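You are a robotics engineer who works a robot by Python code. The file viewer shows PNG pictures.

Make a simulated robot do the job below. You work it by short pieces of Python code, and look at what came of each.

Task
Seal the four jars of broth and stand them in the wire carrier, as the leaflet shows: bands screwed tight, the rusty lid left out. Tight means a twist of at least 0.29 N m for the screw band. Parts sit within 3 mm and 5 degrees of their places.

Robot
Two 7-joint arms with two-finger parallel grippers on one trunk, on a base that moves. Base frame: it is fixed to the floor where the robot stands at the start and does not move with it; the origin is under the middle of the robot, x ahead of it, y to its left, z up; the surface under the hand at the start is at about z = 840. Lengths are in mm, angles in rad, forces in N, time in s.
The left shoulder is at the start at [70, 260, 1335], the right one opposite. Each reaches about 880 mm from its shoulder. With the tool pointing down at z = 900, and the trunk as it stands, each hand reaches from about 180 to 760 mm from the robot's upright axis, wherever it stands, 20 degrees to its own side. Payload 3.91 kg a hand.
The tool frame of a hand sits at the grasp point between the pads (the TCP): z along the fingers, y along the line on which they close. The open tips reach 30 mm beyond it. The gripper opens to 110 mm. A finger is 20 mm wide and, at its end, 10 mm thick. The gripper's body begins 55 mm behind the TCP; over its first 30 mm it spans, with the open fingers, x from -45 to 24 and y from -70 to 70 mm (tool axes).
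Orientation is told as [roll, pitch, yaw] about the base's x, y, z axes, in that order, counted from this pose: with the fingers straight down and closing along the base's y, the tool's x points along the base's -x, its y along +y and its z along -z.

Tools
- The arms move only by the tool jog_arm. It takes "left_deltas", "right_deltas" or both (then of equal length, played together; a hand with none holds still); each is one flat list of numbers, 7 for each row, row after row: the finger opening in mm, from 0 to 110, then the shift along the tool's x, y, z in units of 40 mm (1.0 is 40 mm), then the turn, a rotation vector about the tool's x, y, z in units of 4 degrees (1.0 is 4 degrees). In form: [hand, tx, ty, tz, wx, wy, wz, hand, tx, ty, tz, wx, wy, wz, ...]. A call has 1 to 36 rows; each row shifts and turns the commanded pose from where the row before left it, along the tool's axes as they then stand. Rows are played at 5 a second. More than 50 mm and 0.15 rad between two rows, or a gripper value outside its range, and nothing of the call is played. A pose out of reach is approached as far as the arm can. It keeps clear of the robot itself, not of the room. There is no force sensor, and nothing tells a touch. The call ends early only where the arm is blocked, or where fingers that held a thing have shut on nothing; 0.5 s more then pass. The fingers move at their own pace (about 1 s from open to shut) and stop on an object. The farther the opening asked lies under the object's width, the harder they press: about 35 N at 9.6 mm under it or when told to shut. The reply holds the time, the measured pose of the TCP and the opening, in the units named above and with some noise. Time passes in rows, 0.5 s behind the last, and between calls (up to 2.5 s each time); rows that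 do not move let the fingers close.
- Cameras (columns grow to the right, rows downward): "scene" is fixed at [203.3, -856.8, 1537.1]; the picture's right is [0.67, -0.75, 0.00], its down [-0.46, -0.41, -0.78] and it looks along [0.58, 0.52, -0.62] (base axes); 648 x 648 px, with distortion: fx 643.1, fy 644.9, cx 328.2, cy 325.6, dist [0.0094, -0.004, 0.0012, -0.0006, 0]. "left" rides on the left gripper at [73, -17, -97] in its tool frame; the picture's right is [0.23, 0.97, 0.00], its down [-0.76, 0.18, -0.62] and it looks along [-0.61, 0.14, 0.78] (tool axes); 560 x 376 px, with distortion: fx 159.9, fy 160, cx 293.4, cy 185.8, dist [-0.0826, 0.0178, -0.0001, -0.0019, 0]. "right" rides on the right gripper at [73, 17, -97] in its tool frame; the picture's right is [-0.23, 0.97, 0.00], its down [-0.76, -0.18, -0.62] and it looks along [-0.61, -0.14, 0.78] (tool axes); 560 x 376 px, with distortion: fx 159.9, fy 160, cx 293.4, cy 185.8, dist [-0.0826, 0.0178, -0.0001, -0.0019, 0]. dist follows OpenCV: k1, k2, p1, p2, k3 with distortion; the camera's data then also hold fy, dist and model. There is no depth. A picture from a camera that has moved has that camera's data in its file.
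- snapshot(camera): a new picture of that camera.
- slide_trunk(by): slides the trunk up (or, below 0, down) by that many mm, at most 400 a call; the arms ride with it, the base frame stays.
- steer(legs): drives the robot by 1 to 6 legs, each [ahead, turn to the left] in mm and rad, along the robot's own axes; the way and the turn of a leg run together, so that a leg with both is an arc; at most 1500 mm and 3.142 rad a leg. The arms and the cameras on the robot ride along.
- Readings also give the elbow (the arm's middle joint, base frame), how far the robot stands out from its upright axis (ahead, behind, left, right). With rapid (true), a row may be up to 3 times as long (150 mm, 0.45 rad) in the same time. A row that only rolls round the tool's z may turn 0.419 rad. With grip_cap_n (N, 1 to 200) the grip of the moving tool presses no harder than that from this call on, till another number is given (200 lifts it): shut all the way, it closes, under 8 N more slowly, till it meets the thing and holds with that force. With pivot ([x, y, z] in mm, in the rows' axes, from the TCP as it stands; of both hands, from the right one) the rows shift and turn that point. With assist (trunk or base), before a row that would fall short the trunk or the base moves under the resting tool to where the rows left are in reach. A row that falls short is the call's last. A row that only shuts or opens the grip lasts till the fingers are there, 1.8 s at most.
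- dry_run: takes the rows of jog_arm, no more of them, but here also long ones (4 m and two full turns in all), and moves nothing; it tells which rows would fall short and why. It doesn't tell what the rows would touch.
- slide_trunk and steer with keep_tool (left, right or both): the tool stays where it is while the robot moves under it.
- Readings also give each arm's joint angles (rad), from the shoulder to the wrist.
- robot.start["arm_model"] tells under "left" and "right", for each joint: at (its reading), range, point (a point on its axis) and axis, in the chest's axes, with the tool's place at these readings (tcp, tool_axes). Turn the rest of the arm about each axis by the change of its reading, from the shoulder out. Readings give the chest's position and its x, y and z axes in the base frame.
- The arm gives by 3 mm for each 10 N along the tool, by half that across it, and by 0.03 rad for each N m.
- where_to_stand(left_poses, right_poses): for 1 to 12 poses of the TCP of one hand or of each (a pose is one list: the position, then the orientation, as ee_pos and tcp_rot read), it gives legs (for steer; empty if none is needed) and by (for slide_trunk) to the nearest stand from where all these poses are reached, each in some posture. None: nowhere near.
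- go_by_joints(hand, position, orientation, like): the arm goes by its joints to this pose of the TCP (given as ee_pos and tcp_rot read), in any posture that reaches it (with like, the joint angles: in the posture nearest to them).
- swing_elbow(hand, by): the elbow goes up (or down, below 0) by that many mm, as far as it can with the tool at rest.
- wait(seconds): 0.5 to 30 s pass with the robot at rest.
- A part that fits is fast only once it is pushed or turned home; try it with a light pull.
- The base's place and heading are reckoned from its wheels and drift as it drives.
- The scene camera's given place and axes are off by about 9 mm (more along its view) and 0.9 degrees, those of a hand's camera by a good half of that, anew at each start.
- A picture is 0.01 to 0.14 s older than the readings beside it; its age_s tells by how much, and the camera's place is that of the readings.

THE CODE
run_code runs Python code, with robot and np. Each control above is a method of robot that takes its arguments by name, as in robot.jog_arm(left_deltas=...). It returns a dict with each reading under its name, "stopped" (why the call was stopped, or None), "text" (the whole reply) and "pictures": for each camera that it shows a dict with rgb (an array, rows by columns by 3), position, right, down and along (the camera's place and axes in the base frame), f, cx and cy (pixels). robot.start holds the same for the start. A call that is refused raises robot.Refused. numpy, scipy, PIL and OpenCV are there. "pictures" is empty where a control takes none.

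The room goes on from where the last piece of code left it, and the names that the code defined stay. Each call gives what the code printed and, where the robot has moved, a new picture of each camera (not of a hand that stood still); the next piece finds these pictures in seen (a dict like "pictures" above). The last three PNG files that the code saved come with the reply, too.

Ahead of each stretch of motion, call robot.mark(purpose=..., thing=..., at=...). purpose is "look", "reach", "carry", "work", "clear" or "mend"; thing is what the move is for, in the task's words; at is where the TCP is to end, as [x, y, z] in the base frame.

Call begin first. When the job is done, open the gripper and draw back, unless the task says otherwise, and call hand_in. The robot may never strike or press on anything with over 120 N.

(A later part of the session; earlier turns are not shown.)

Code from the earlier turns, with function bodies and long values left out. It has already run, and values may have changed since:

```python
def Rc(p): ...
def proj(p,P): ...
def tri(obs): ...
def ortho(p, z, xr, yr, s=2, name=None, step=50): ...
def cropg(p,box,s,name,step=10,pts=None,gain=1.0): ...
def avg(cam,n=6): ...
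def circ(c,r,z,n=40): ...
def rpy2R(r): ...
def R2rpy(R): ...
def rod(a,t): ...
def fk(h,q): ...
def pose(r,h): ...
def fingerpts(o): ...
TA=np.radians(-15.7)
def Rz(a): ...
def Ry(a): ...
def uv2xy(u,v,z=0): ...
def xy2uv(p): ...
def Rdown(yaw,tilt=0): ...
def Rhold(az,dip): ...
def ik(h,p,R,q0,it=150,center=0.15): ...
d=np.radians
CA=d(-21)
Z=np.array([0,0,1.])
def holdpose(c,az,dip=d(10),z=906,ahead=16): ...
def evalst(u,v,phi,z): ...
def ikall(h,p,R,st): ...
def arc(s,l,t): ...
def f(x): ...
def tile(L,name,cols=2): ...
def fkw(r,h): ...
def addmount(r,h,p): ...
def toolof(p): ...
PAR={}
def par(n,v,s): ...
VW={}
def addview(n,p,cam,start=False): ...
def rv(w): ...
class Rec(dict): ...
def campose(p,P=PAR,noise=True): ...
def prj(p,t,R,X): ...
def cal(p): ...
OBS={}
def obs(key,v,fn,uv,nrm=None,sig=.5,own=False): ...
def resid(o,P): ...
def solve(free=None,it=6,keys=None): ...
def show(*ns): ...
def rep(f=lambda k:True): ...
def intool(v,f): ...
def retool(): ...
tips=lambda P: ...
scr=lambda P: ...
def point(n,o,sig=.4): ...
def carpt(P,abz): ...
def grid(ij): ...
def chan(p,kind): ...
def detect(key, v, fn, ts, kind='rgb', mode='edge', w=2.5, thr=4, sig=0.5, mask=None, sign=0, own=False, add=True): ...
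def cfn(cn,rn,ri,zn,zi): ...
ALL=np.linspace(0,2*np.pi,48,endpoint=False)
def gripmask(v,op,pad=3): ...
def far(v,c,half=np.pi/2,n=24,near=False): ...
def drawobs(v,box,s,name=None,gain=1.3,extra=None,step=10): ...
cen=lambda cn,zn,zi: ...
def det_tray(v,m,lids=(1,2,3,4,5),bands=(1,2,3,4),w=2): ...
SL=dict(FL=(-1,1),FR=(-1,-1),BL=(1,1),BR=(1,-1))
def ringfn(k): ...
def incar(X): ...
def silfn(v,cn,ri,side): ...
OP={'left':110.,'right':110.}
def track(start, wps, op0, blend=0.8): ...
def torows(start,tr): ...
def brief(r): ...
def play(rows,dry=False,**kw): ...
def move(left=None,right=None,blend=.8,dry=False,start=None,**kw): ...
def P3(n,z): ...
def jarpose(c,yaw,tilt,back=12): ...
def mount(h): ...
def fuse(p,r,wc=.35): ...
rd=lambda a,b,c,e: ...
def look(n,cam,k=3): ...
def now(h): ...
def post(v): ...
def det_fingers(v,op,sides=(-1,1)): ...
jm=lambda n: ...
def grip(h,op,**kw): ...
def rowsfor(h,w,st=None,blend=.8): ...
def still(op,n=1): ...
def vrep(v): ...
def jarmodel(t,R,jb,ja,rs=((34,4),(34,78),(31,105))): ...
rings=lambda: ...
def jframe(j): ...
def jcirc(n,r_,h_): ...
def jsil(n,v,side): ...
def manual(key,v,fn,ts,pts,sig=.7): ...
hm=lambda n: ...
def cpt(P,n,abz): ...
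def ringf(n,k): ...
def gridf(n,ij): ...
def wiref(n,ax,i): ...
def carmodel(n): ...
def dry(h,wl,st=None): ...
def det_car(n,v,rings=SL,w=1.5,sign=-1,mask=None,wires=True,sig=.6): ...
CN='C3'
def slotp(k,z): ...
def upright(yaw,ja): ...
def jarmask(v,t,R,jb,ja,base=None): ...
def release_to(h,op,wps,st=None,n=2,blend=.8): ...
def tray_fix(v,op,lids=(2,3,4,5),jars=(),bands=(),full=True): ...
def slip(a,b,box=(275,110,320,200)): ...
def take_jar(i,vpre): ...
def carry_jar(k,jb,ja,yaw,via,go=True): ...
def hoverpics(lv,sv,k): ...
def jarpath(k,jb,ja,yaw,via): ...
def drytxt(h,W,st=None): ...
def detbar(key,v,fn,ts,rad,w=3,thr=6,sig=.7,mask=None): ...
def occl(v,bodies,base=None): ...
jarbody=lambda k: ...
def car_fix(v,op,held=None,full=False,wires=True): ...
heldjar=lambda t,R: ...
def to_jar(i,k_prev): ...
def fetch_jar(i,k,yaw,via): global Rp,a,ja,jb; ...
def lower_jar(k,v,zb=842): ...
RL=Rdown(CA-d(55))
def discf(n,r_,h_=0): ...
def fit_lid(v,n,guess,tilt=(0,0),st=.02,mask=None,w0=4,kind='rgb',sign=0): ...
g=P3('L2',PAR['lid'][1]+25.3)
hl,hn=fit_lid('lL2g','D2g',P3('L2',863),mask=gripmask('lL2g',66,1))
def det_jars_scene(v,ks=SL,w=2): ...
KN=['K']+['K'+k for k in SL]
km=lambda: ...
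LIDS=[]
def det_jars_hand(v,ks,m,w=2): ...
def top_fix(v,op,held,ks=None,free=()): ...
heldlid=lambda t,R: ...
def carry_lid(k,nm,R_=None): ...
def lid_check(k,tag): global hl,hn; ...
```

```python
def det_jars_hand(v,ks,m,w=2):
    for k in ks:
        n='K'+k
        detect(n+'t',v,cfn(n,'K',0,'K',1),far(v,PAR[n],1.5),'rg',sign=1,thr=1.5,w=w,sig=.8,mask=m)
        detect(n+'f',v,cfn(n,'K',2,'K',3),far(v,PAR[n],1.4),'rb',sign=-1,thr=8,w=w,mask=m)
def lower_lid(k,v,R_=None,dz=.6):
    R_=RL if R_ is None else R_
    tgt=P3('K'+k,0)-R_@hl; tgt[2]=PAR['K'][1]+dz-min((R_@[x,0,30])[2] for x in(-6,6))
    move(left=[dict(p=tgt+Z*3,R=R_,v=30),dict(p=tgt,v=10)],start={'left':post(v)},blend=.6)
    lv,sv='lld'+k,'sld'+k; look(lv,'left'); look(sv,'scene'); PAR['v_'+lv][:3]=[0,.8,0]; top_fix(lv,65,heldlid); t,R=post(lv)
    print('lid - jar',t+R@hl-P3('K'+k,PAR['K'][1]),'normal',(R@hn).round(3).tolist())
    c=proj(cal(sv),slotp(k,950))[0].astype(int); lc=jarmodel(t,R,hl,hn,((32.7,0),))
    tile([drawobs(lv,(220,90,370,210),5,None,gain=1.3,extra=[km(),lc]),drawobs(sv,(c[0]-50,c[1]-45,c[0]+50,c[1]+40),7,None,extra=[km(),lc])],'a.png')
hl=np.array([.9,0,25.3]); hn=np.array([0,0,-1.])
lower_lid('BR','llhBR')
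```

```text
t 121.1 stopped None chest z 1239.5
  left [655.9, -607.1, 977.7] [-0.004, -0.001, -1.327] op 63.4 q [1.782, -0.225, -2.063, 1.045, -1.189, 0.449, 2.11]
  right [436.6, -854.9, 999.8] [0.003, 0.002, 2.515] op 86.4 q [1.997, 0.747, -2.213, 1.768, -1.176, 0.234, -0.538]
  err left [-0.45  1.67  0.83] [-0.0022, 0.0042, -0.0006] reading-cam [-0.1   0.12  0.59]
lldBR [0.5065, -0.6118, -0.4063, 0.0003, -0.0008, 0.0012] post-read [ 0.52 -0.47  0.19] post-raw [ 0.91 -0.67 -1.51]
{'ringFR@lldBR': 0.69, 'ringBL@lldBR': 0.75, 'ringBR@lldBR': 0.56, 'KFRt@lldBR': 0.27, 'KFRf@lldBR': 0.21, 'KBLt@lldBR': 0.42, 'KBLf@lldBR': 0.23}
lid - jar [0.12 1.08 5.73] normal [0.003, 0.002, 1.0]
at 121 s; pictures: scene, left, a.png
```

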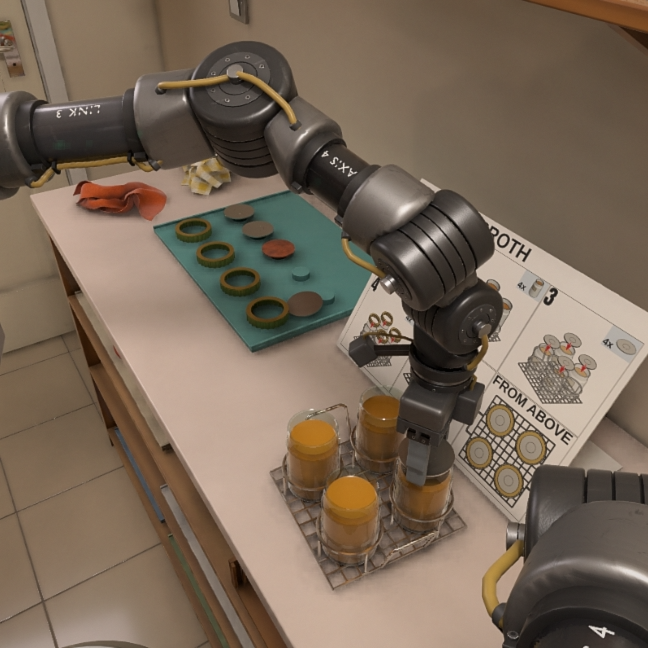

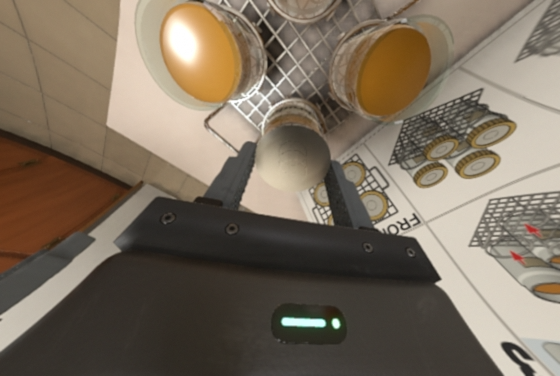

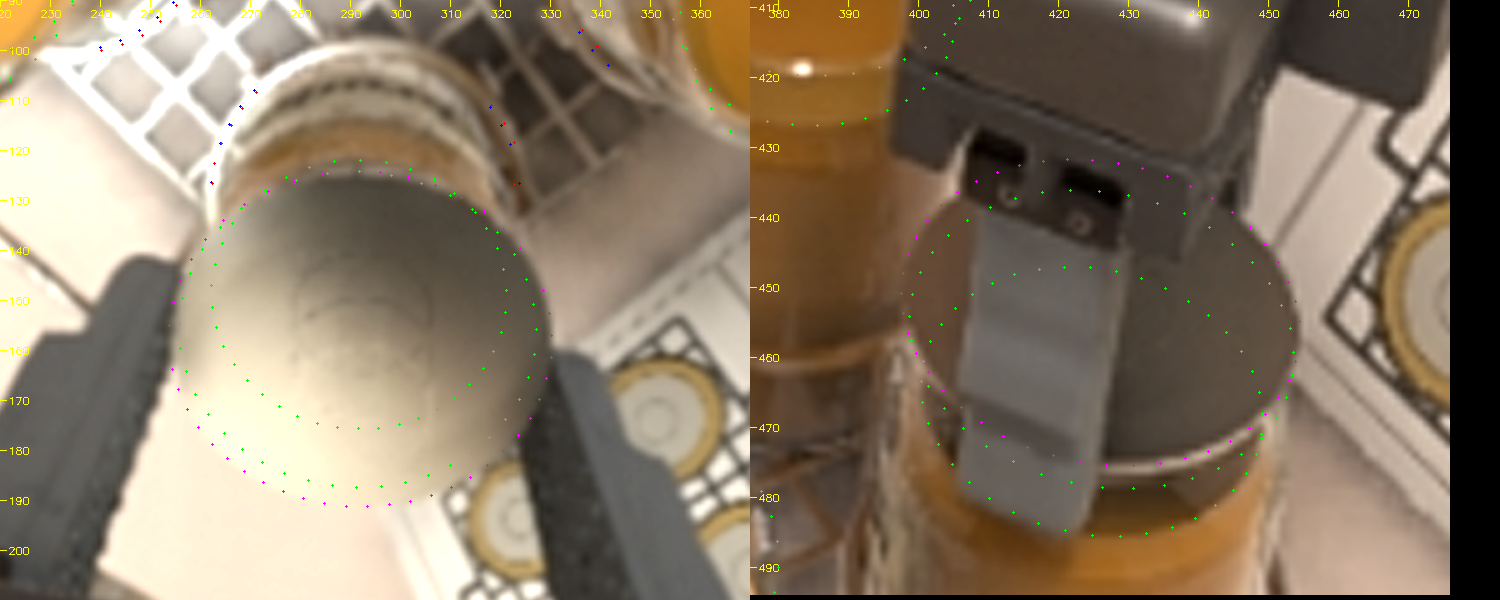

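```python
def nudge(h,dp,op=None,n=1):
    t,R=now(h); return np.array([[OP[h] if op is None else op,*(R.T@np.array(dp,float)/40/n),0,0,0]]*n)
def drop_lid(k,dp,nm):
    rows=[nudge('left',dp),still(0,2)] if dp is not None else []
    play({'left':np.vstack(rows+[still(80,3)])})
    lv,sv='llo'+k,'slo'+k; look(lv,'left'); look(sv,'scene'); PAR['v_'+lv][:]=PAR['v_lld'+k]; LIDS.append(k); top_fix(lv,80,None)
    n='E'+k; par(n,np.r_[P3('K'+k,PAR['K'][1]+1.8),0,0],[4,4,.7,.005,.005])
    for it in range(3):
        w=3 if it==0 else 1.5; t,R=post(lv)
        detect(n,lv,discf(n,32.7),far(lv,PAR[n],1.9),w=w,mask=gripmask(lv,80,1)); detect(n+'n',lv,discf(n,32.7,-.9),far(lv,PAR[n],1.1,near=True),w=w,sig=1.2)
        solve([n],3)
    print('lid - jar',PAR[n][:3]-P3('K'+k,PAR['K'][1])); c=proj(cal(sv),slotp(k,950))[0].astype(int); lc=discf(n,32.7)(PAR,ALL)
    tile([drawobs(lv,(220,90,370,210),5,None,gain=1.3,extra=[km()]),drawobs(sv,(c[0]-50,c[1]-45,c[0]+50,c[1]+40),7,None,extra=[km(),lc])],'a.png')
drop_lid('BR',[0,-.8,-.9],'first lid')
```

```text
t 122.6 stopped None chest z 1239.6
  left [656.5, -608.3, 976.0] [-0.004, -0.001, -1.328] op 79.3 q [1.778, -0.23, -2.066, 1.037, -1.189, 0.45, 2.107]
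  right [436.6, -854.9, 999.7] [0.003, 0.002, 2.515] op 86.4 q [1.997, 0.747, -2.213, 1.768, -1.176, 0.234, -0.538]
lloBR [-0.0838, -0.7025, 0.2961, 0.0008, 0.0001, 0.0006] post-read [-0.26 -0.57  0.57] post-raw [ 0.32 -0.67 -0.37]
{'ringFR@lloBR': 0.65, 'ringBL@lloBR': 0.77, 'ringBR@lloBR': 0.7, 'KFRt@lloBR': 0.26, 'KFRf@lloBR': 0.19, 'KBLt@lloBR': 0.51, 'KBLf@lloBR': 0.22}
lid - jar [ 0.73 -0.57  1.82]
at 123 s; pictures: scene, left, a.png
```

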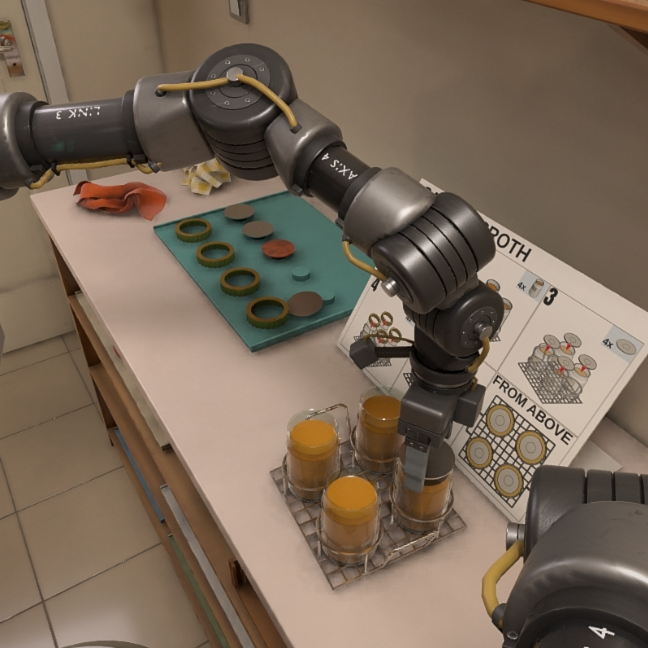

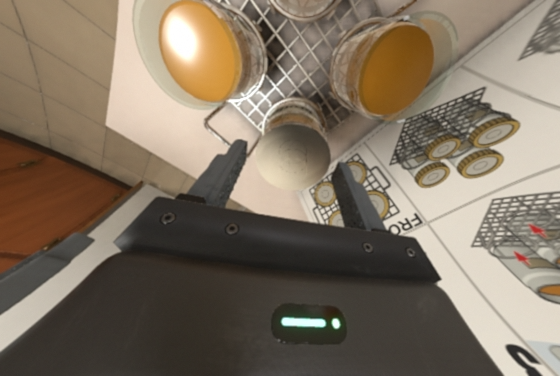

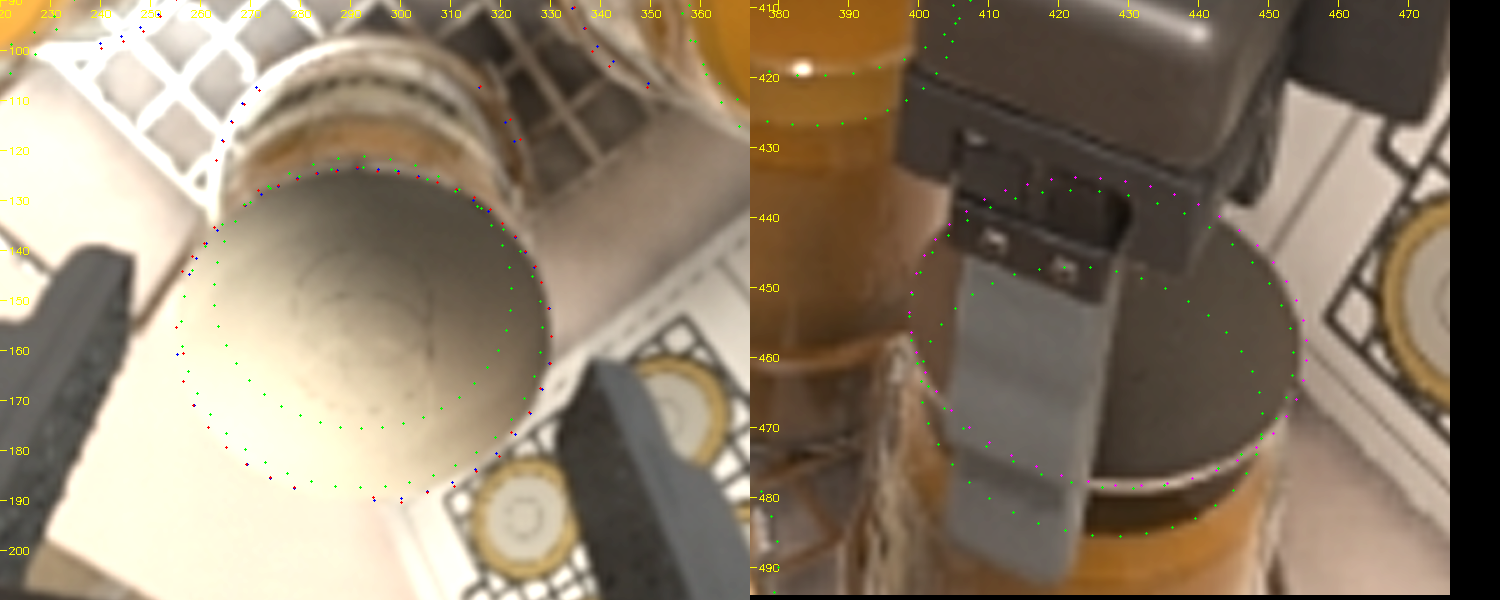

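```python
ONTRAY=[3,4,5]
def to_lid(i,nm,R_,prev):
    t,R=now('left'); g=P3(f'L{i}',PAR['lid'][1]+25.5)
    W=[dict(p=t+Z*30,v=110),dict(p=uv2xy(820,-50,1000),R=RL),dict(p=g+Z*55,R=R_),dict(p=g+Z*22,v=90)]
    n_,tx=drytxt('left',W+[dict(p=g)]); print(n_,tx); assert 'every' in tx
    robot.mark(purpose='reach',thing=nm,at=g.tolist()); move(left=W)
    v=f'lL{i}'; look(v,'left'); look(f'sL{i}','scene'); tray_fix(v,80,lids=ONTRAY,bands=(2,3,4))
    t,R=post(v); print(R.T@(P3(f'L{i}',PAR['lid'][1])-t))
    drawobs(v,(60,0,480,240),2.5,'a.png',gain=1.3); drawobs(f'sL{i}',(270,375,470,540),5,'b.png',extra=[np.vstack([circ(PAR['K'+k],32.7,948.7) for k in LIDS])])
RL4=Rdown(CA-d(35))
to_lid(4,'second lid',RL4,'first lid')
```

```text
25 every row is in reach
t 127.7 stopped None chest z 1239.5
  left [976.5, 38.9, 911.6] [0.001, 0.0, -0.976] op 79.3 q [1.644, 0.956, -2.224, 0.752, -1.169, 0.45, 1.031]
  right [436.7, -854.6, 999.7] [0.005, 0.002, 2.515] op 86.4 q [1.997, 0.747, -2.213, 1.768, -1.176, 0.234, -0.538]
  err left [-2.14  0.8   0.9 ] [-0.0, -0.0019, 0.0019] reading-cam [ 0.54 -0.16 -0.04]
lL4 [0.8276, 1.0823, -0.5377, 0.0001, -0.0022, 0.0016] post-read [ 1.55  0.82 -0.47] post-raw [ 0.31  1.84 -0.36]
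{'L3@lL4': 0.14, 'L3n@lL4': 0.41, 'L4@lL4': 0.14, 'L4n@lL4': 0.24, 'L5@lL4': 0.11, 'L5n@lL4': 0.28, 'B2@lL4': 0.49, 'B2i@lL4': 0.46, 'B3@lL4': 0.71, 'B3i@lL4': 0.46, 'B4@lL4': 0.56}
[-2.19 -1.   47.73]
at 128 s; pictures: scene, left, a.png, b.png
```

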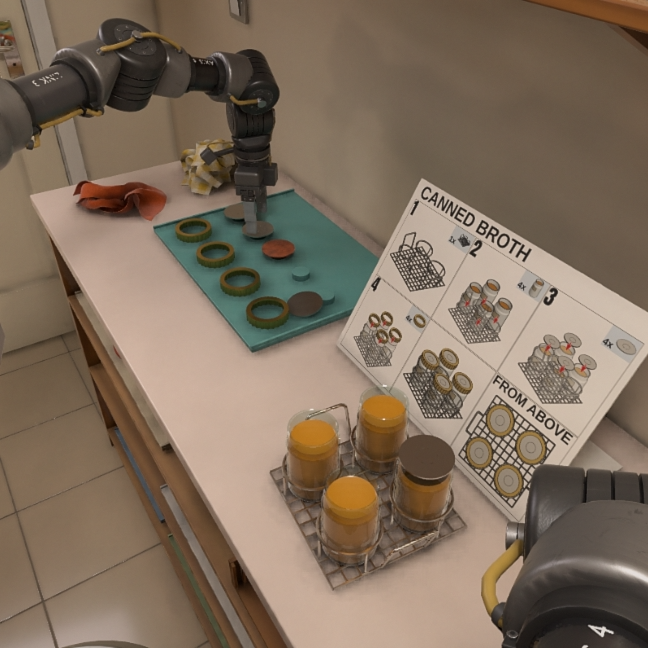

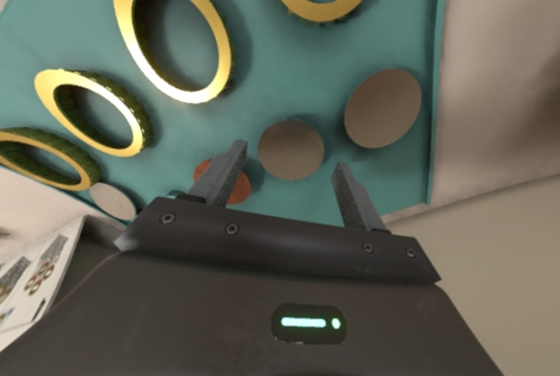

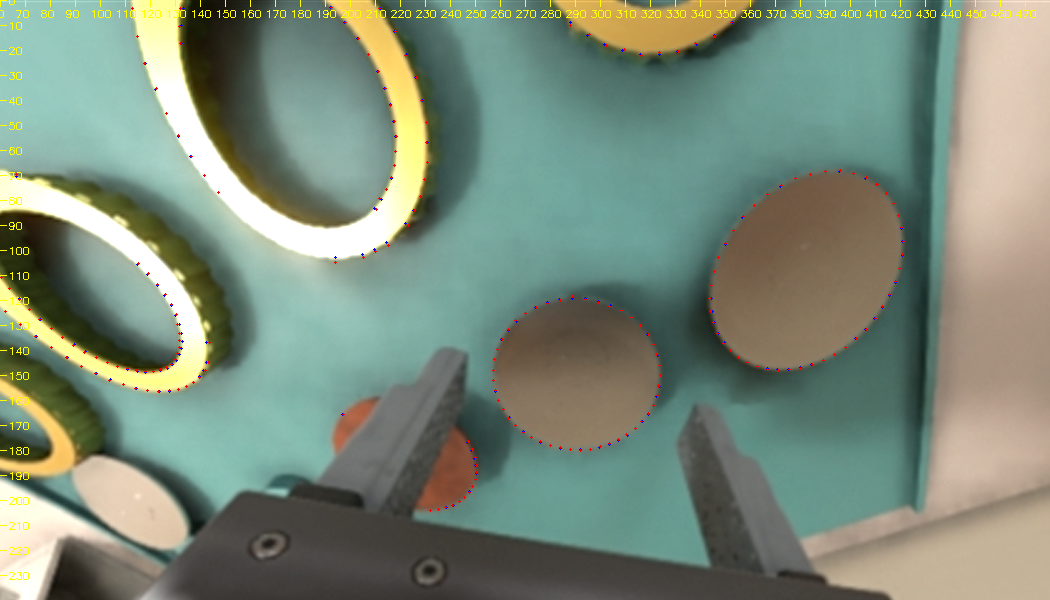

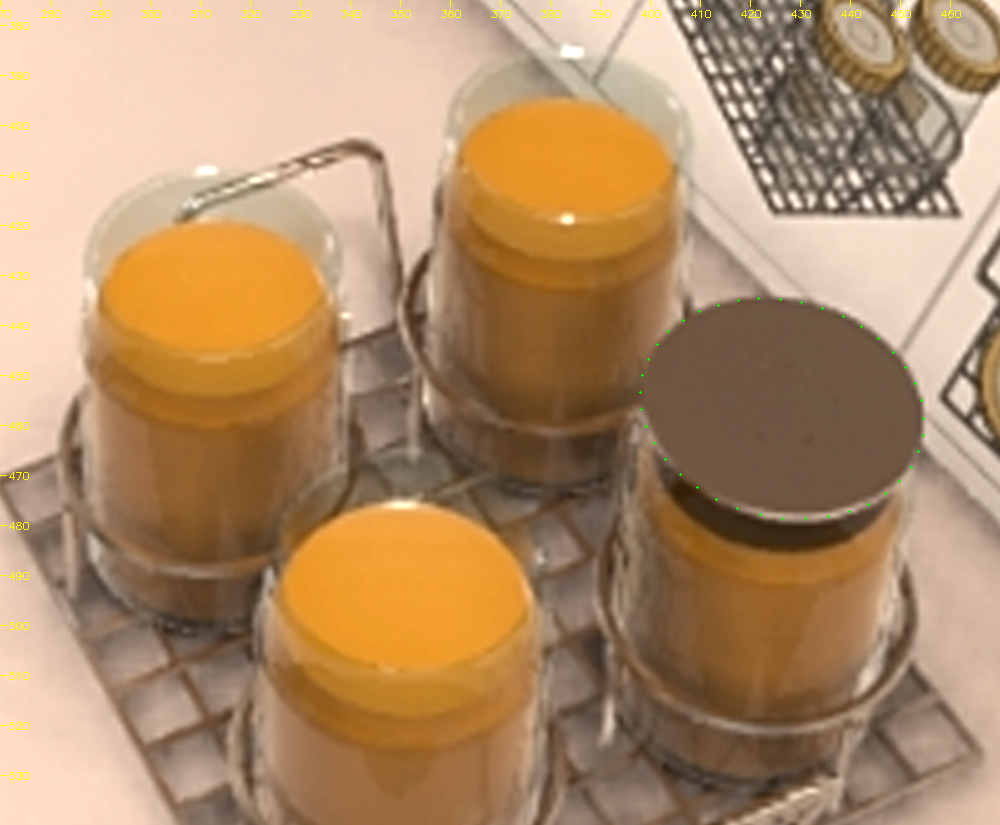

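```python
def fit_lid(v,n,guess,tilt=(0,0),st=.01,mask=None,w0=3):
    par(n,np.r_[guess,tilt],[3,3,1,st,st]); r_=PAR['lid'][0]
    for it in range(3):
        w=w0 if it==0 else 1.5
        detect(n,v,discf(n,r_),far(v,PAR[n],1.9,36),w=w,mask=mask); detect(n+'n',v,discf(n,r_,-.9),far(v,PAR[n],1.1,near=True),w=w,sig=2,mask=mask); solve([n],3)
    t,R=post(v); c,a_,_,_=jframe(PAR[n]); o=OBS[(n,v)]; rms=float(np.sqrt(np.mean(resid(o,PAR)**2))*o['sig'])
    print(n,'in hand',R.T@(c-t),'normal',(R.T@a_).round(3).tolist(),'n',len(o['uv']),'rms',round(rms,2)); return R.T@(c-t),R.T@a_
def pick_lid(i,R_):
    global hl,hn
    g=P3(f'L{i}',PAR['lid'][1]+25.5)
    r=play({'left':np.vstack([rowsfor('left',[dict(p=g,R=R_,v=45)],post(f'lL{i}'),.6),still(80),still(0,6)])},grip_cap_n=15)
    ONTRAY.remove(i); v=f'lL{i}g'; look(v,'left'); tray_fix(v,65,lids=ONTRAY,bands=(2,3,4),full=False)
    hl,hn=fit_lid(v,f'D{i}g',P3(f'L{i}',863.1),mask=gripmask(v,66,1)); hl[1]*=.3
    assert 61<r['left_opening']<66 and 23<hl[2]<27.3
pick_lid(4,RL4); hl0=hl.copy()
carry_lid('FR','second lid')
```

```text
t 131.4 stopped None chest z 1239.5
  left [978.1, 37.2, 889.2] [0.001, 0.0, -0.976] op 63.9 q [1.58, 0.941, -2.208, 0.723, -1.126, 0.461, 1.042]
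  right [436.7, -854.7, 999.8] [0.005, 0.002, 2.515] op 86.4 q [1.997, 0.747, -2.213, 1.768, -1.176, 0.234, -0.538]
lL4g [-0.1643, 0.4209, -0.8739, -0.0006, -0.0029, 0.0023] post-read [-0.03  0.37 -0.76] post-raw [ 0.69  0.7  -0.57]
{'L3@lL4g': 0.48, 'L3n@lL4g': 0.4, 'L5@lL4g': 0.19, 'L5n@lL4g': 0.34, 'B2@lL4g': 0.25, 'B2i@lL4g': 0.27, 'B3@lL4g': 0.68, 'B3i@lL4g': 0.39, 'B4@lL4g': 0.39}
D4g in hand [-0.91  0.44 25.43] normal [-0.004, 0.005, -1.0] n 24 rms 0.11
24 every row is in reach
t 136.6 stopped None chest z 1239.1
  left [561.1, -570.4, 995.0] [-0.003, -0.002, -1.329] op 63.9 q [1.855, -0.162, -1.92, 1.517, -1.187, 0.3, 2.492]
  right [436.6, -854.9, 999.8] [0.003, 0.002, 2.517] op 86.4 q [2.0, 0.747, -2.213, 1.768, -1.178, 0.236, -0.538]
  err left [-1.95  0.01  2.26] [-0.0022, 0.0013, -0.0025] reading-cam [ 0.69 -0.34 -0.07]
llhFR [0.8152, 0.2289, 0.0352, 0.0007, 0.0005, 0.0003] post-read [ 1.29 -0.28 -0.1 ] post-raw [-0.14  1.41  0.1 ]
{'ringFL@llhFR': 0.47, 'ringFR@llhFR': 0.27, 'ringBL@llhFR': 0.46, 'ringBR@llhFR': 0.96, 'KFLt@llhFR': 0.5, 'KFLf@llhFR': 0.41, 'KBLt@llhFR': 0.41, 'KBLf@llhFR': 0.19}
DhFR in hand [-0.27  0.21 25.08] normal [-0.0, 0.002, -1.0] n 23 rms 0.19
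lid - jar [-1.29  0.92 22.58] normal [0.004, 0.002, 1.0]
at 137 s; pictures: scene, left, a.png, b.png
```

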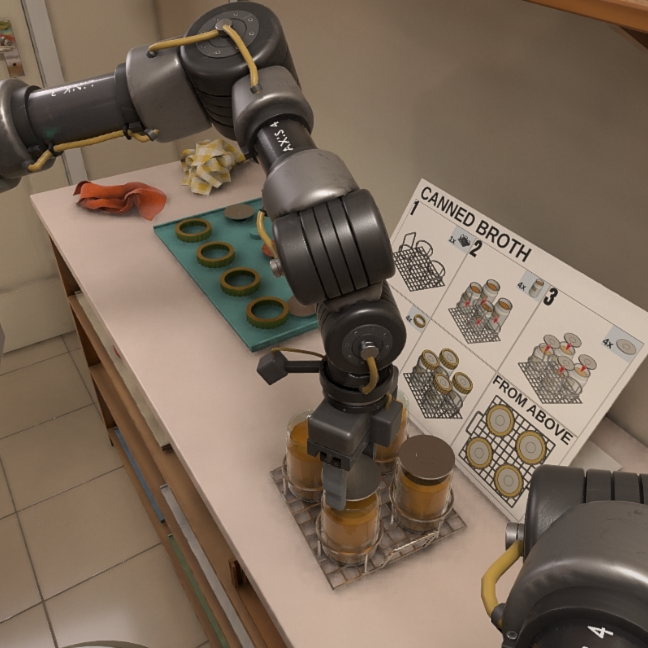

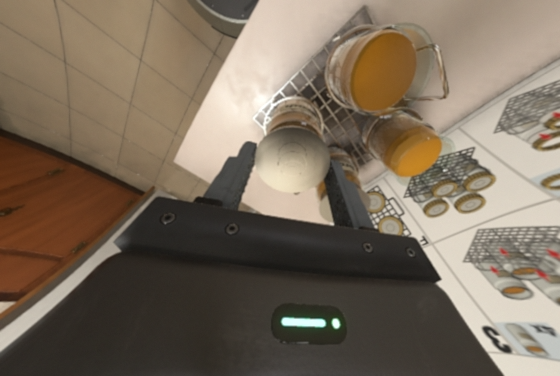

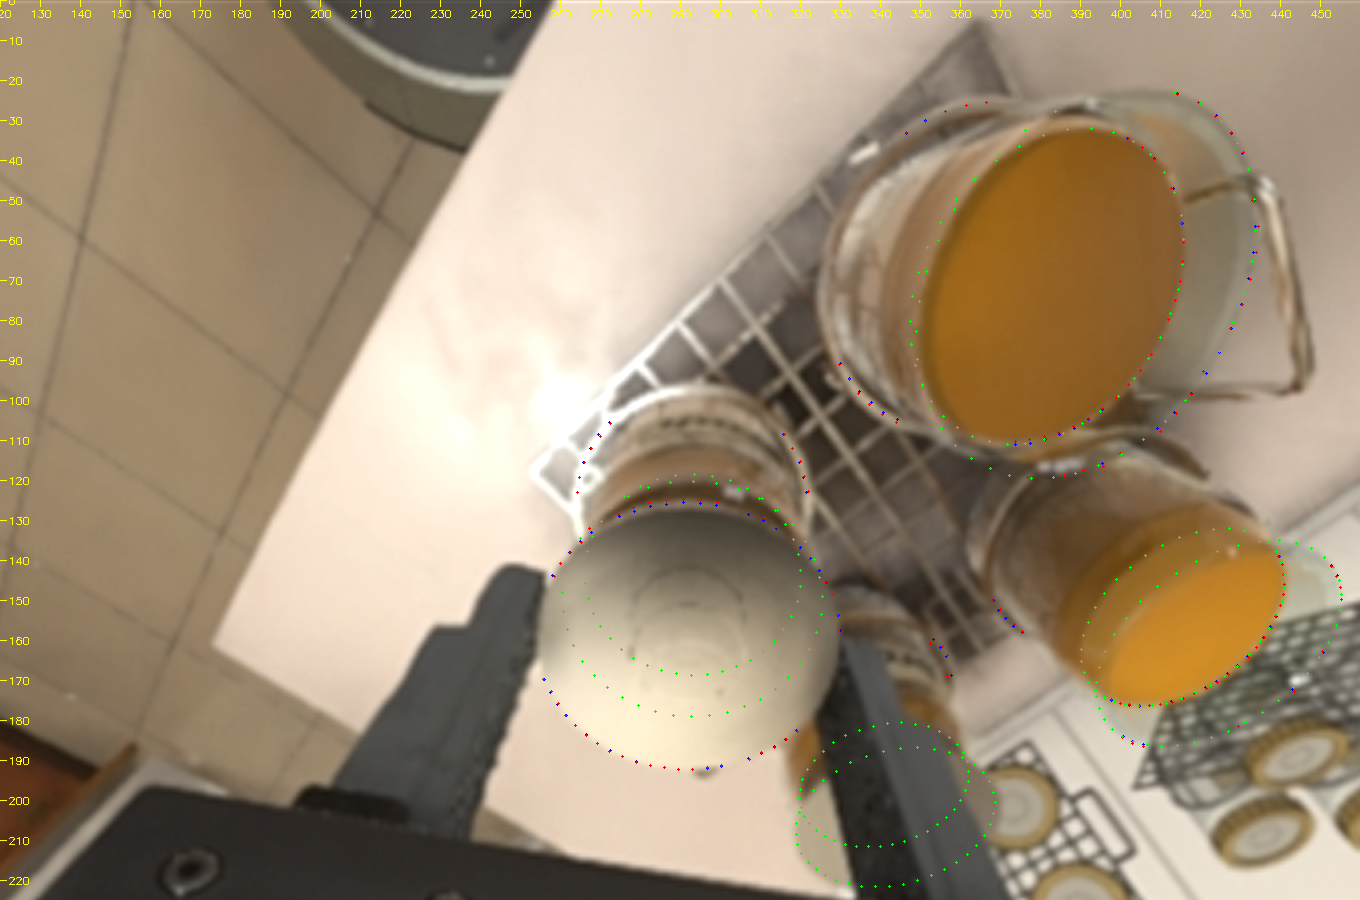

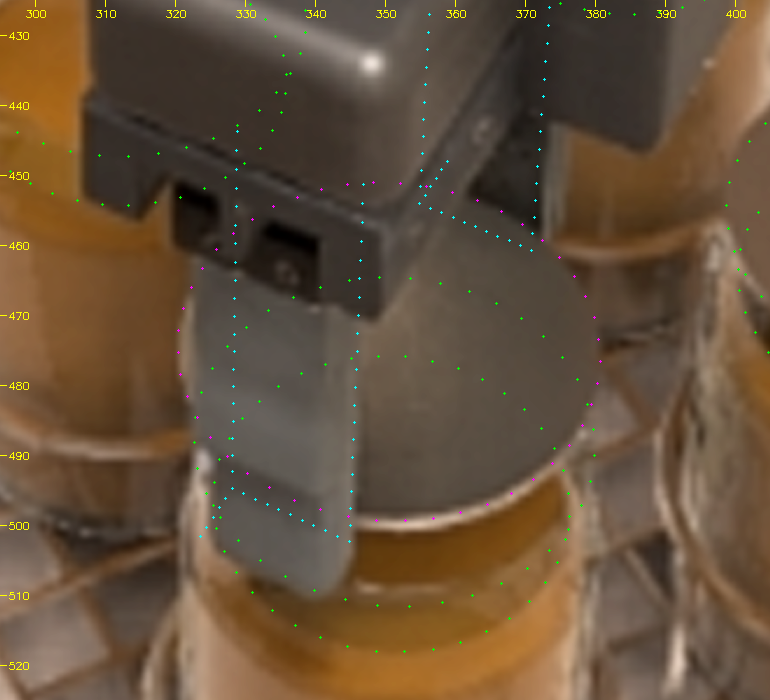

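```python
def set_lid(k,nm,R_=None):
    lower_lid(k,'llh'+k,R_,dz=0.0)
    t,R=post('lld'+k); e=t+R@hl-P3('K'+k,PAR['K'][1]); tip=(t+R@[0,0,30])[2]-PAR['K'][1]; print('tip above rim',tip)
    assert np.hypot(*e[:2])<2.5 and -1.5<tip<3
    drop_lid(k,None if np.hypot(*e[:2])<.85 and tip<1.2 else [-e[0]*.8,-e[1]*.8,-max(tip,0)*.8],nm)
hl=(hl+hl0)/2; hl[1]=0
set_lid('FR','second lid')
```

```text
t 138.3 stopped None chest z 1239.1
  left [562.7, -569.7, 977.3] [-0.003, -0.002, -1.33] op 63.9 q [1.82, -0.168, -1.939, 1.503, -1.175, 0.272, 2.484]
  right [436.6, -854.9, 999.7] [0.003, 0.002, 2.515] op 86.4 q [1.998, 0.747, -2.213, 1.768, -1.178, 0.236, -0.538]
  err left [-0.77  1.56  0.18] [-0.0026, 0.0012, -0.0026] reading-cam [ 0.08 -0.27  0.13]
lldFR [0.6452, -1.562, -0.6208, -0.0001, 0.0018, -0.0003] post-read [ 0.74 -1.59 -0.55] post-raw [-0.07 -1.55 -0.91]
{'ringFL@lldFR': 0.53, 'ringFR@lldFR': 0.52, 'ringBL@lldFR': 0.35, 'ringBR@lldFR': 0.93, 'KFLt@lldFR': 0.56, 'KFLf@lldFR': 0.35, 'KBLt@lldFR': 0.74, 'KBLf@lldFR': 0.2}
lid - jar [-0.4  -0.08  4.26] normal [0.005, 0.003, 1.0]
tip above rim -0.49180297509940374
t 139.2 stopped None chest z 1239.1
  left [562.4, -569.5, 977.4] [-0.003, -0.002, -1.33] op 79.6 q [1.822, -0.168, -1.937, 1.501, -1.176, 0.274, 2.482]
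  right [436.6, -854.9, 999.7] [0.003, 0.002, 2.515] op 86.4 q [1.998, 0.747, -2.213, 1.768, -1.178, 0.236, -0.538]
lloFR [1.1725, -1.5235, -0.4147, -0.0002, 0.0013, -0.0005] post-read [ 0.95 -2.06  0.22] post-raw [ 1.14 -0.62 -1.68]
{'ringFL@lloFR': 0.61, 'ringFR@lloFR': 0.4, 'ringBL@lloFR': 0.33, 'ringBR@lloFR': 0.87, 'KFLt@lloFR': 0.58, 'KFLf@lloFR': 0.37, 'KBLt@lloFR': 0.74, 'KBLf@lloFR': 0.21}
lid - jar [ 0.05 -0.5   1.64]
at 139 s; pictures: scene, left, a.png
```

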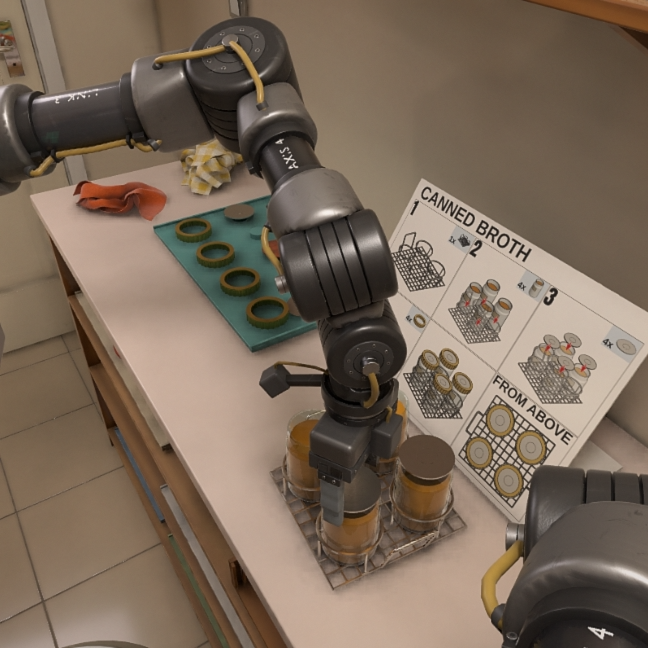

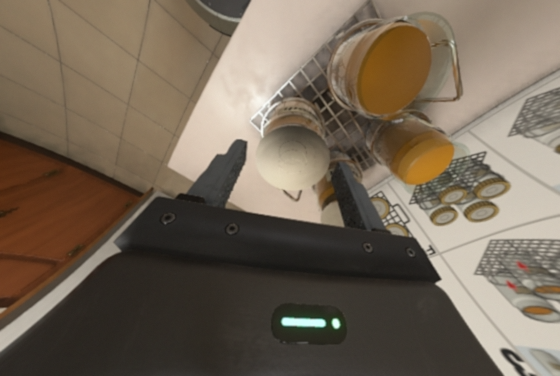

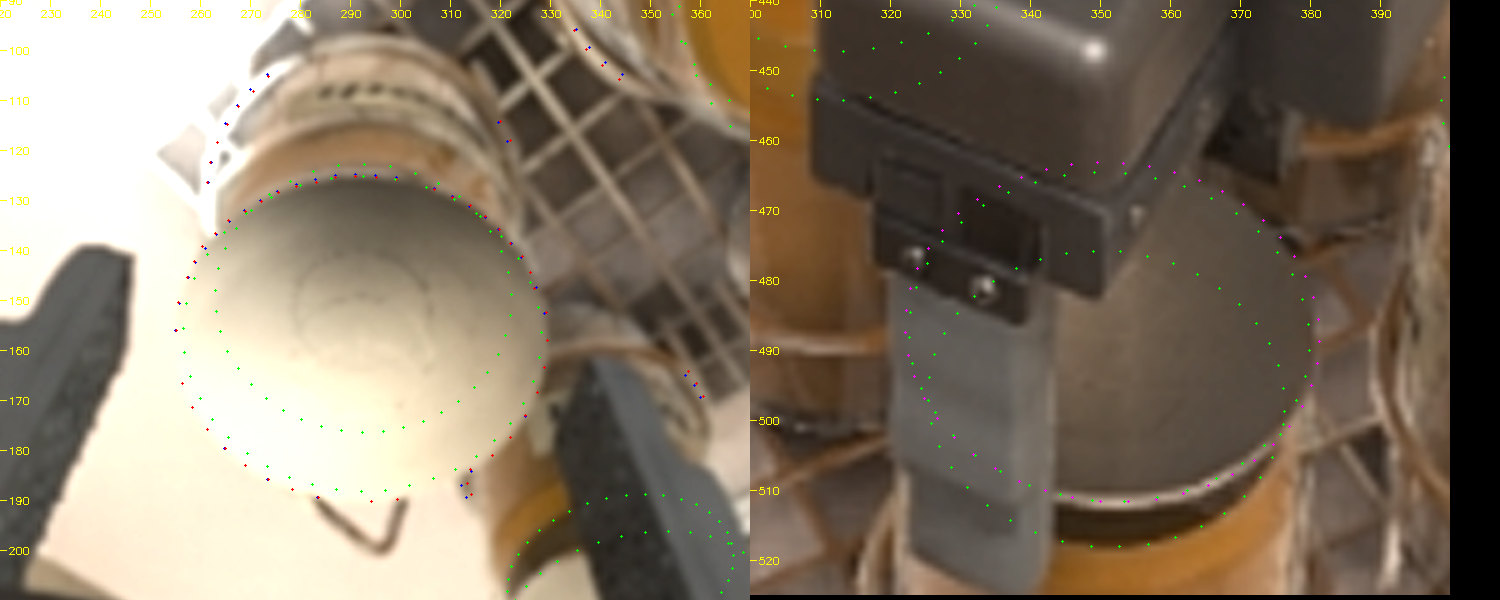

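```python
to_lid(5,'third lid',RL4,'second lid')
def scene_lids(v,ks):
    for k in ks:
        n='F'+k; par(n,np.r_[P3('K'+k,PAR['K'][1]+1.8),0,0],[4,4,.05,.002,.002])
        for it in range(3):
            detect(n,v,discf(n,32.7),far(v,PAR[n],1.75,30),w=2,thr=5); detect(n+'n',v,discf(n,32.7),far(v,PAR[n],1.,near=True),'gray',sign=-1,w=2,thr=5); solve([n],2)
        print(k,'lid - jar (scene)',PAR[n][:2]-PAR['K'+k])
scene_lids('sL5',LIDS)
```

```text
27 left hand would fall short: row 23, 24 (row 23: joint 3 at its end (1 is at the shoulder); short by 10.0 mm and 0.017 rad; another posture of the arm 
Traceback (most recent call last):
  File "code62", line 2, in <module>
    to_lid(5,'third lid',RL4,'second lid')
    ~~~~~~^^^^^^^^^^^^^^^^^^^^^^^^^^^^^^^^
  File "code59", line 6, in to_lid
    n_,tx=drytxt('left',W+[dict(p=g)]); print(n_,tx); assert 'every' in tx
                                                             ^^^^^^^^^^^^^
AssertionError
at 139 s; pictures: scene
```

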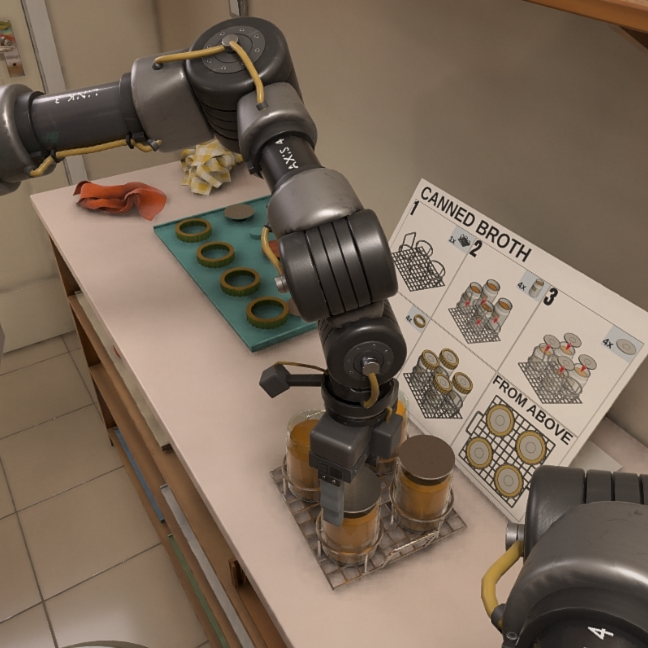

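```python
def to_lid(i,nm,R_,Rmid):
    t,R=now('left'); g=P3(f'L{i}',PAR['lid'][1])-R_[:,2]*25.5
    W=[dict(p=t+Z*30,v=110),dict(p=uv2xy(830,-50,1000),R=Rmid),dict(p=g+Z*55,R=R_),dict(p=g+Z*22,v=90)]
    n_,tx=drytxt('left',W+[dict(p=g)]); print(n_,tx); assert 'every' in tx
    robot.mark(purpose='reach',thing=nm,at=g.tolist()); move(left=W)
    v=f'lL{i}'; look(v,'left'); look(f'sL{i}','scene'); tray_fix(v,80,lids=ONTRAY,bands=(2,3,4))
    t,R=post(v); print(R.T@(P3(f'L{i}',PAR['lid'][1])-t))
    drawobs(v,(60,0,480,240),2.5,'a.png',gain=1.3); drawobs(f'sL{i}',(270,375,470,540),5,'b.png',extra=[np.vstack([circ(PAR['K'+k],32.7,948.7) for k in LIDS])])
def scene_lids(v,ks):
    for k in ks:
        n='F'+k; par(n,np.r_[P3('K'+k,PAR['K'][1]+1.8),0,0],[4,4,.05,.002,.002])
        for it in range(3):
            detect(n,v,discf(n,32.7),far(v,PAR[n],1.75,30),w=2,thr=5); detect(n+'n',v,discf(n,32.7),far(v,PAR[n],1.,near=True),'gray',sign=1,w=2,thr=5); solve([n],2)
        print(k,'lid - jar (scene)',PAR[n][:2]-PAR['K'+k])
        for q in(n,n+'n'): OBS.pop((q,v),None)
RL5=Rdown(TA+d(25),d(14))
to_lid(5,'third lid',RL5,Rdown(TA-d(22),d(8)))
scene_lids('sL5',LIDS)
```

```text
27 every row is in reach
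t 144.6 stopped None chest z 1240.3
  left [995.4, 122.7, 911.7] [0.003, -0.247, 0.164] op 79.6 q [1.674, 1.187, -2.162, 0.911, -0.972, 0.199, 2.129]
  right [436.8, -854.6, 999.9] [0.005, 0.002, 2.515] op 86.4 q [1.998, 0.747, -2.213, 1.768, -1.178, 0.234, -0.538]
  err left [-0.81  1.53  1.22] [0.0045, -0.0013, 0.0016] reading-cam [ 0.06 -0.23 -0.35]
lL5 [-0.5898, -0.5757, 0.0137, -0.0024, -0.0004, 0.0005] post-read [-0.47 -0.46 -0.35] post-raw [-0.77 -1.17  0.58]
{'L3@lL5': 0.25, 'L3n@lL5': 0.86, 'L5@lL5': 0.14, 'L5n@lL5': 0.28, 'B4@lL5': 0.49, 'B4i@lL5': 0.4}
[ 4.5  -1.31 48.32]
BR lid - jar (scene) [0.95 0.45]
FR lid - jar (scene) [0.36 0.28]
at 145 s; pictures: scene, left, a.png, b.png
```

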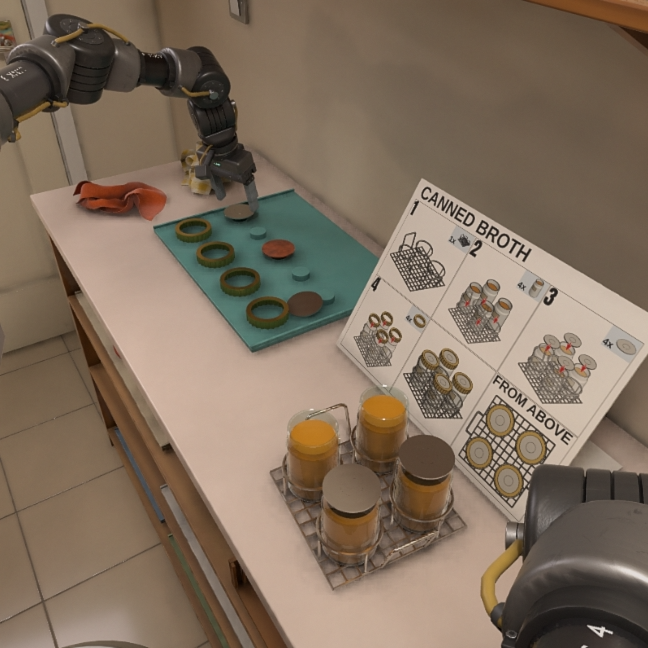

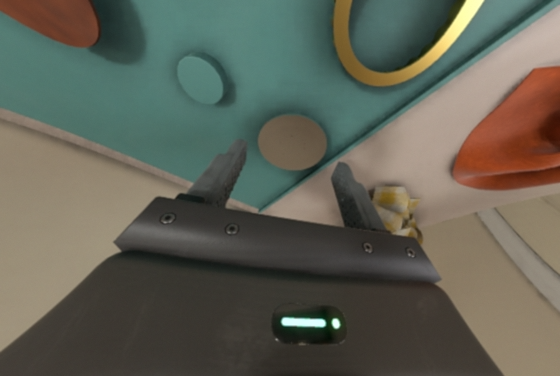

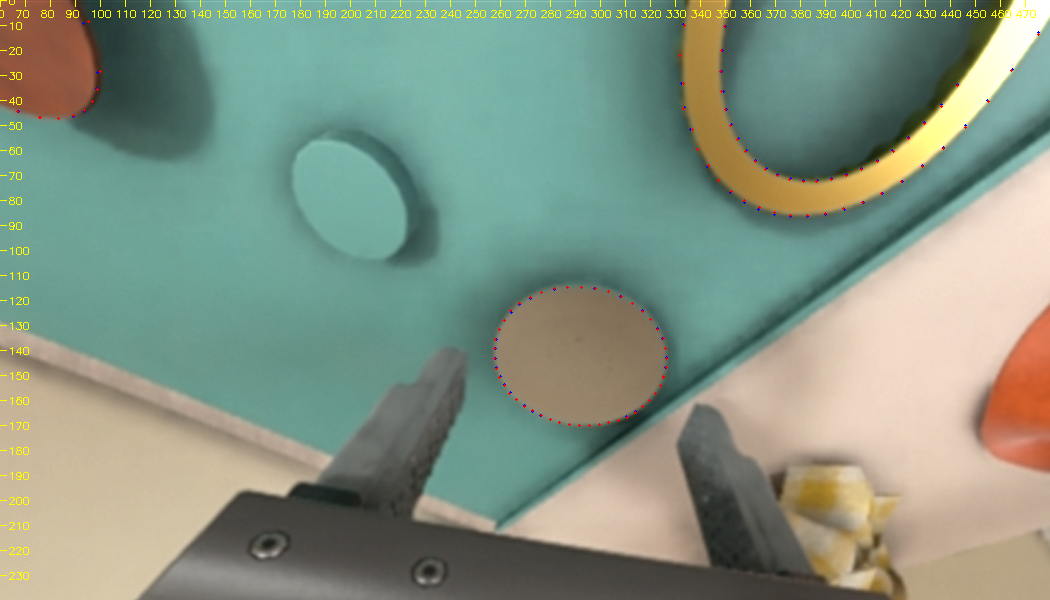

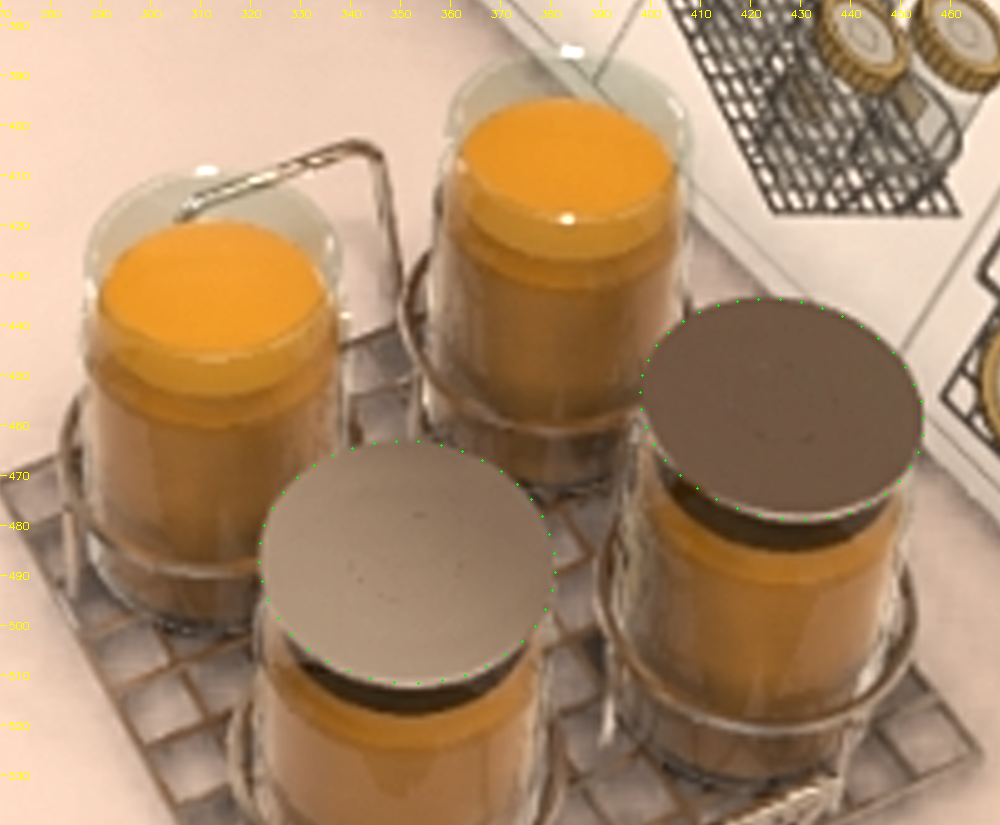

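```python
def pick_lid(i,R_):
    global hl,hn
    g=P3(f'L{i}',PAR['lid'][1])-R_[:,2]*25.5
    r=play({'left':np.vstack([rowsfor('left',[dict(p=g,R=R_,v=45)],post(f'lL{i}'),.6),still(80),still(0,6)])},grip_cap_n=15)
    ONTRAY.remove(i); v=f'lL{i}g'; look(v,'left'); tray_fix(v,65,lids=ONTRAY,bands=(2,3,4),full=False)
    hl,hn=fit_lid(v,f'D{i}g',P3(f'L{i}',863.1),mask=gripmask(v,66,1)); hl[1]*=.3
    assert 61<r['left_opening']<66 and 23<hl[2]<27.3
def carry_lid(k,nm,R_,Rmid,via=(830,-50,1003)):
    t,R=now('left'); tgt=P3('K'+k,PAR['K'][1]+20)-R_@hl
    W=[dict(p=t+Z*30,v=110),dict(p=uv2xy(*via),R=Rmid),dict(p=tgt+Z*15+uv2xy(0,20),R=R_),dict(p=tgt,v=70)]
    n_,tx=drytxt('left',W); print(n_,tx); assert 'every' in tx
    robot.mark(purpose='carry',thing=nm,at=(tgt-Z*15).tolist()); move(left=W)
    lid_check(k,'h')
BANDS=[]
def top_fix(v,op,held,ks=None,free=(),skip=()):
    ks=[k for k in SL if k not in LIDS] if ks is None else ks
    for it in range(4):
        hb_=[held(*post(v))] if held else []; w=[4,2.5,1.5,1.5][it]; gm=gripmask(v,op)
        m=occl(v,[jarbody(k) for k in SL]+hb_,gm)
        for k in SL: detbar('ring'+k,v,ringf(CN,k),ALL,1.6,w=w,mask=m,sig=1)
        if it:
          for ax in(0,1):
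            for i in range(-5,6): detbar(f'w{ax}{i}',v,wiref(CN,ax,i),np.arange(-4.75,5,.5),1.,w=min(w,2),mask=m,sig=1.3)
        det_jars_hand(v,ks,occl(v,hb_+[circ(PAR['K'+k],34,948) for k in LIDS],gm),w)
        for k in LIDS:
            if 'F'+k in PAR and k not in skip and k not in BANDS: detect('F'+k,v,discf('F'+k,32.7),far(v,PAR['F'+k],1.7),w=w,thr=5,sig=.9,mask=occl(v,hb_,gm))
        solve(['v_'+v]+list(free),it=2)
    print(v,PAR['v_'+v].round(4).tolist(),'post-read',post(v)[0]-VW[v]['read'][0],'post-raw',post(v)[0]-VW[v]['raw'][0]); rep(lambda k:k[1]==v and k[0][0]!='w')
for k in LIDS: PAR['F'+k][:2]-=[.4,.3]
pick_lid(5,RL5); hl0=hl.copy()
RP5=Rdown(CA-d(55),d(14))
carry_lid('BL','third lid',RP5,Rdown(TA-d(30),d(14)))
```

```text
t 148.4 stopped None chest z 1240.3
  left [995.7, 121.0, 887.7] [0.001, -0.245, 0.164] op 63.3 q [1.587, 1.162, -2.145, 0.871, -0.911, 0.225, 2.145]
  right [436.8, -854.6, 999.9] [0.005, 0.002, 2.515] op 86.4 q [1.998, 0.747, -2.213, 1.768, -1.178, 0.234, -0.538]
lL5g [-0.003, -0.4261, 0.0717, -0.0037, -0.0018, 0.0035] post-read [0.54 0.02 0.15] post-raw [-0.94 -1.15  0.06]
{'L3n@lL5g': 0.72, 'B4@lL5g': 0.63, 'B4i@lL5g': 0.51}
D5g in hand [ 0.22  0.2  24.08] normal [-0.238, -0.002, -0.971] n 24 rms 0.12
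23 every row is in reach
t 153.4 stopped None chest z 1239.9
  left [691.3, -508.7, 991.7] [-0.001, -0.244, -1.33] op 63.3 q [1.796, 0.25, -1.899, 1.693, -1.082, 0.033, 2.257]
  right [436.6, -855.0, 999.7] [0.003, 0.002, 2.515] op 86.4 q [1.997, 0.749, -2.21, 1.768, -1.182, 0.234, -0.538]
  err left [-0.06  0.59  1.5 ] [0.0002, 0.001, -0.0052] reading-cam [0.82 0.21 0.58]
llhBL [0.2449, -0.7399, 0.6182, 0.003, 0.0005, 0.002] post-read [ 0.33 -1.13  1.11] post-raw [ 0.46  0.83 -1.06]
{'ringFL@llhBL': 0.33, 'ringFR@llhBL': 0.5, 'ringBL@llhBL': 0.4, 'ringBR@llhBL': 0.37, 'KFLt@llhBL': 0.87, 'KFLf@llhBL': 0.19, 'FBR@llhBL': 0.32, 'FFR@llhBL': 0.37}
DhBL in hand [ 0.5   0.06 23.87] normal [-0.235, -0.004, -0.972] n 22 rms 0.53
lid - jar [ 0.19  0.52 21.97] normal [-0.004, 0.002, 1.0]
at 153 s; pictures: scene, left, a.png, b.png
```

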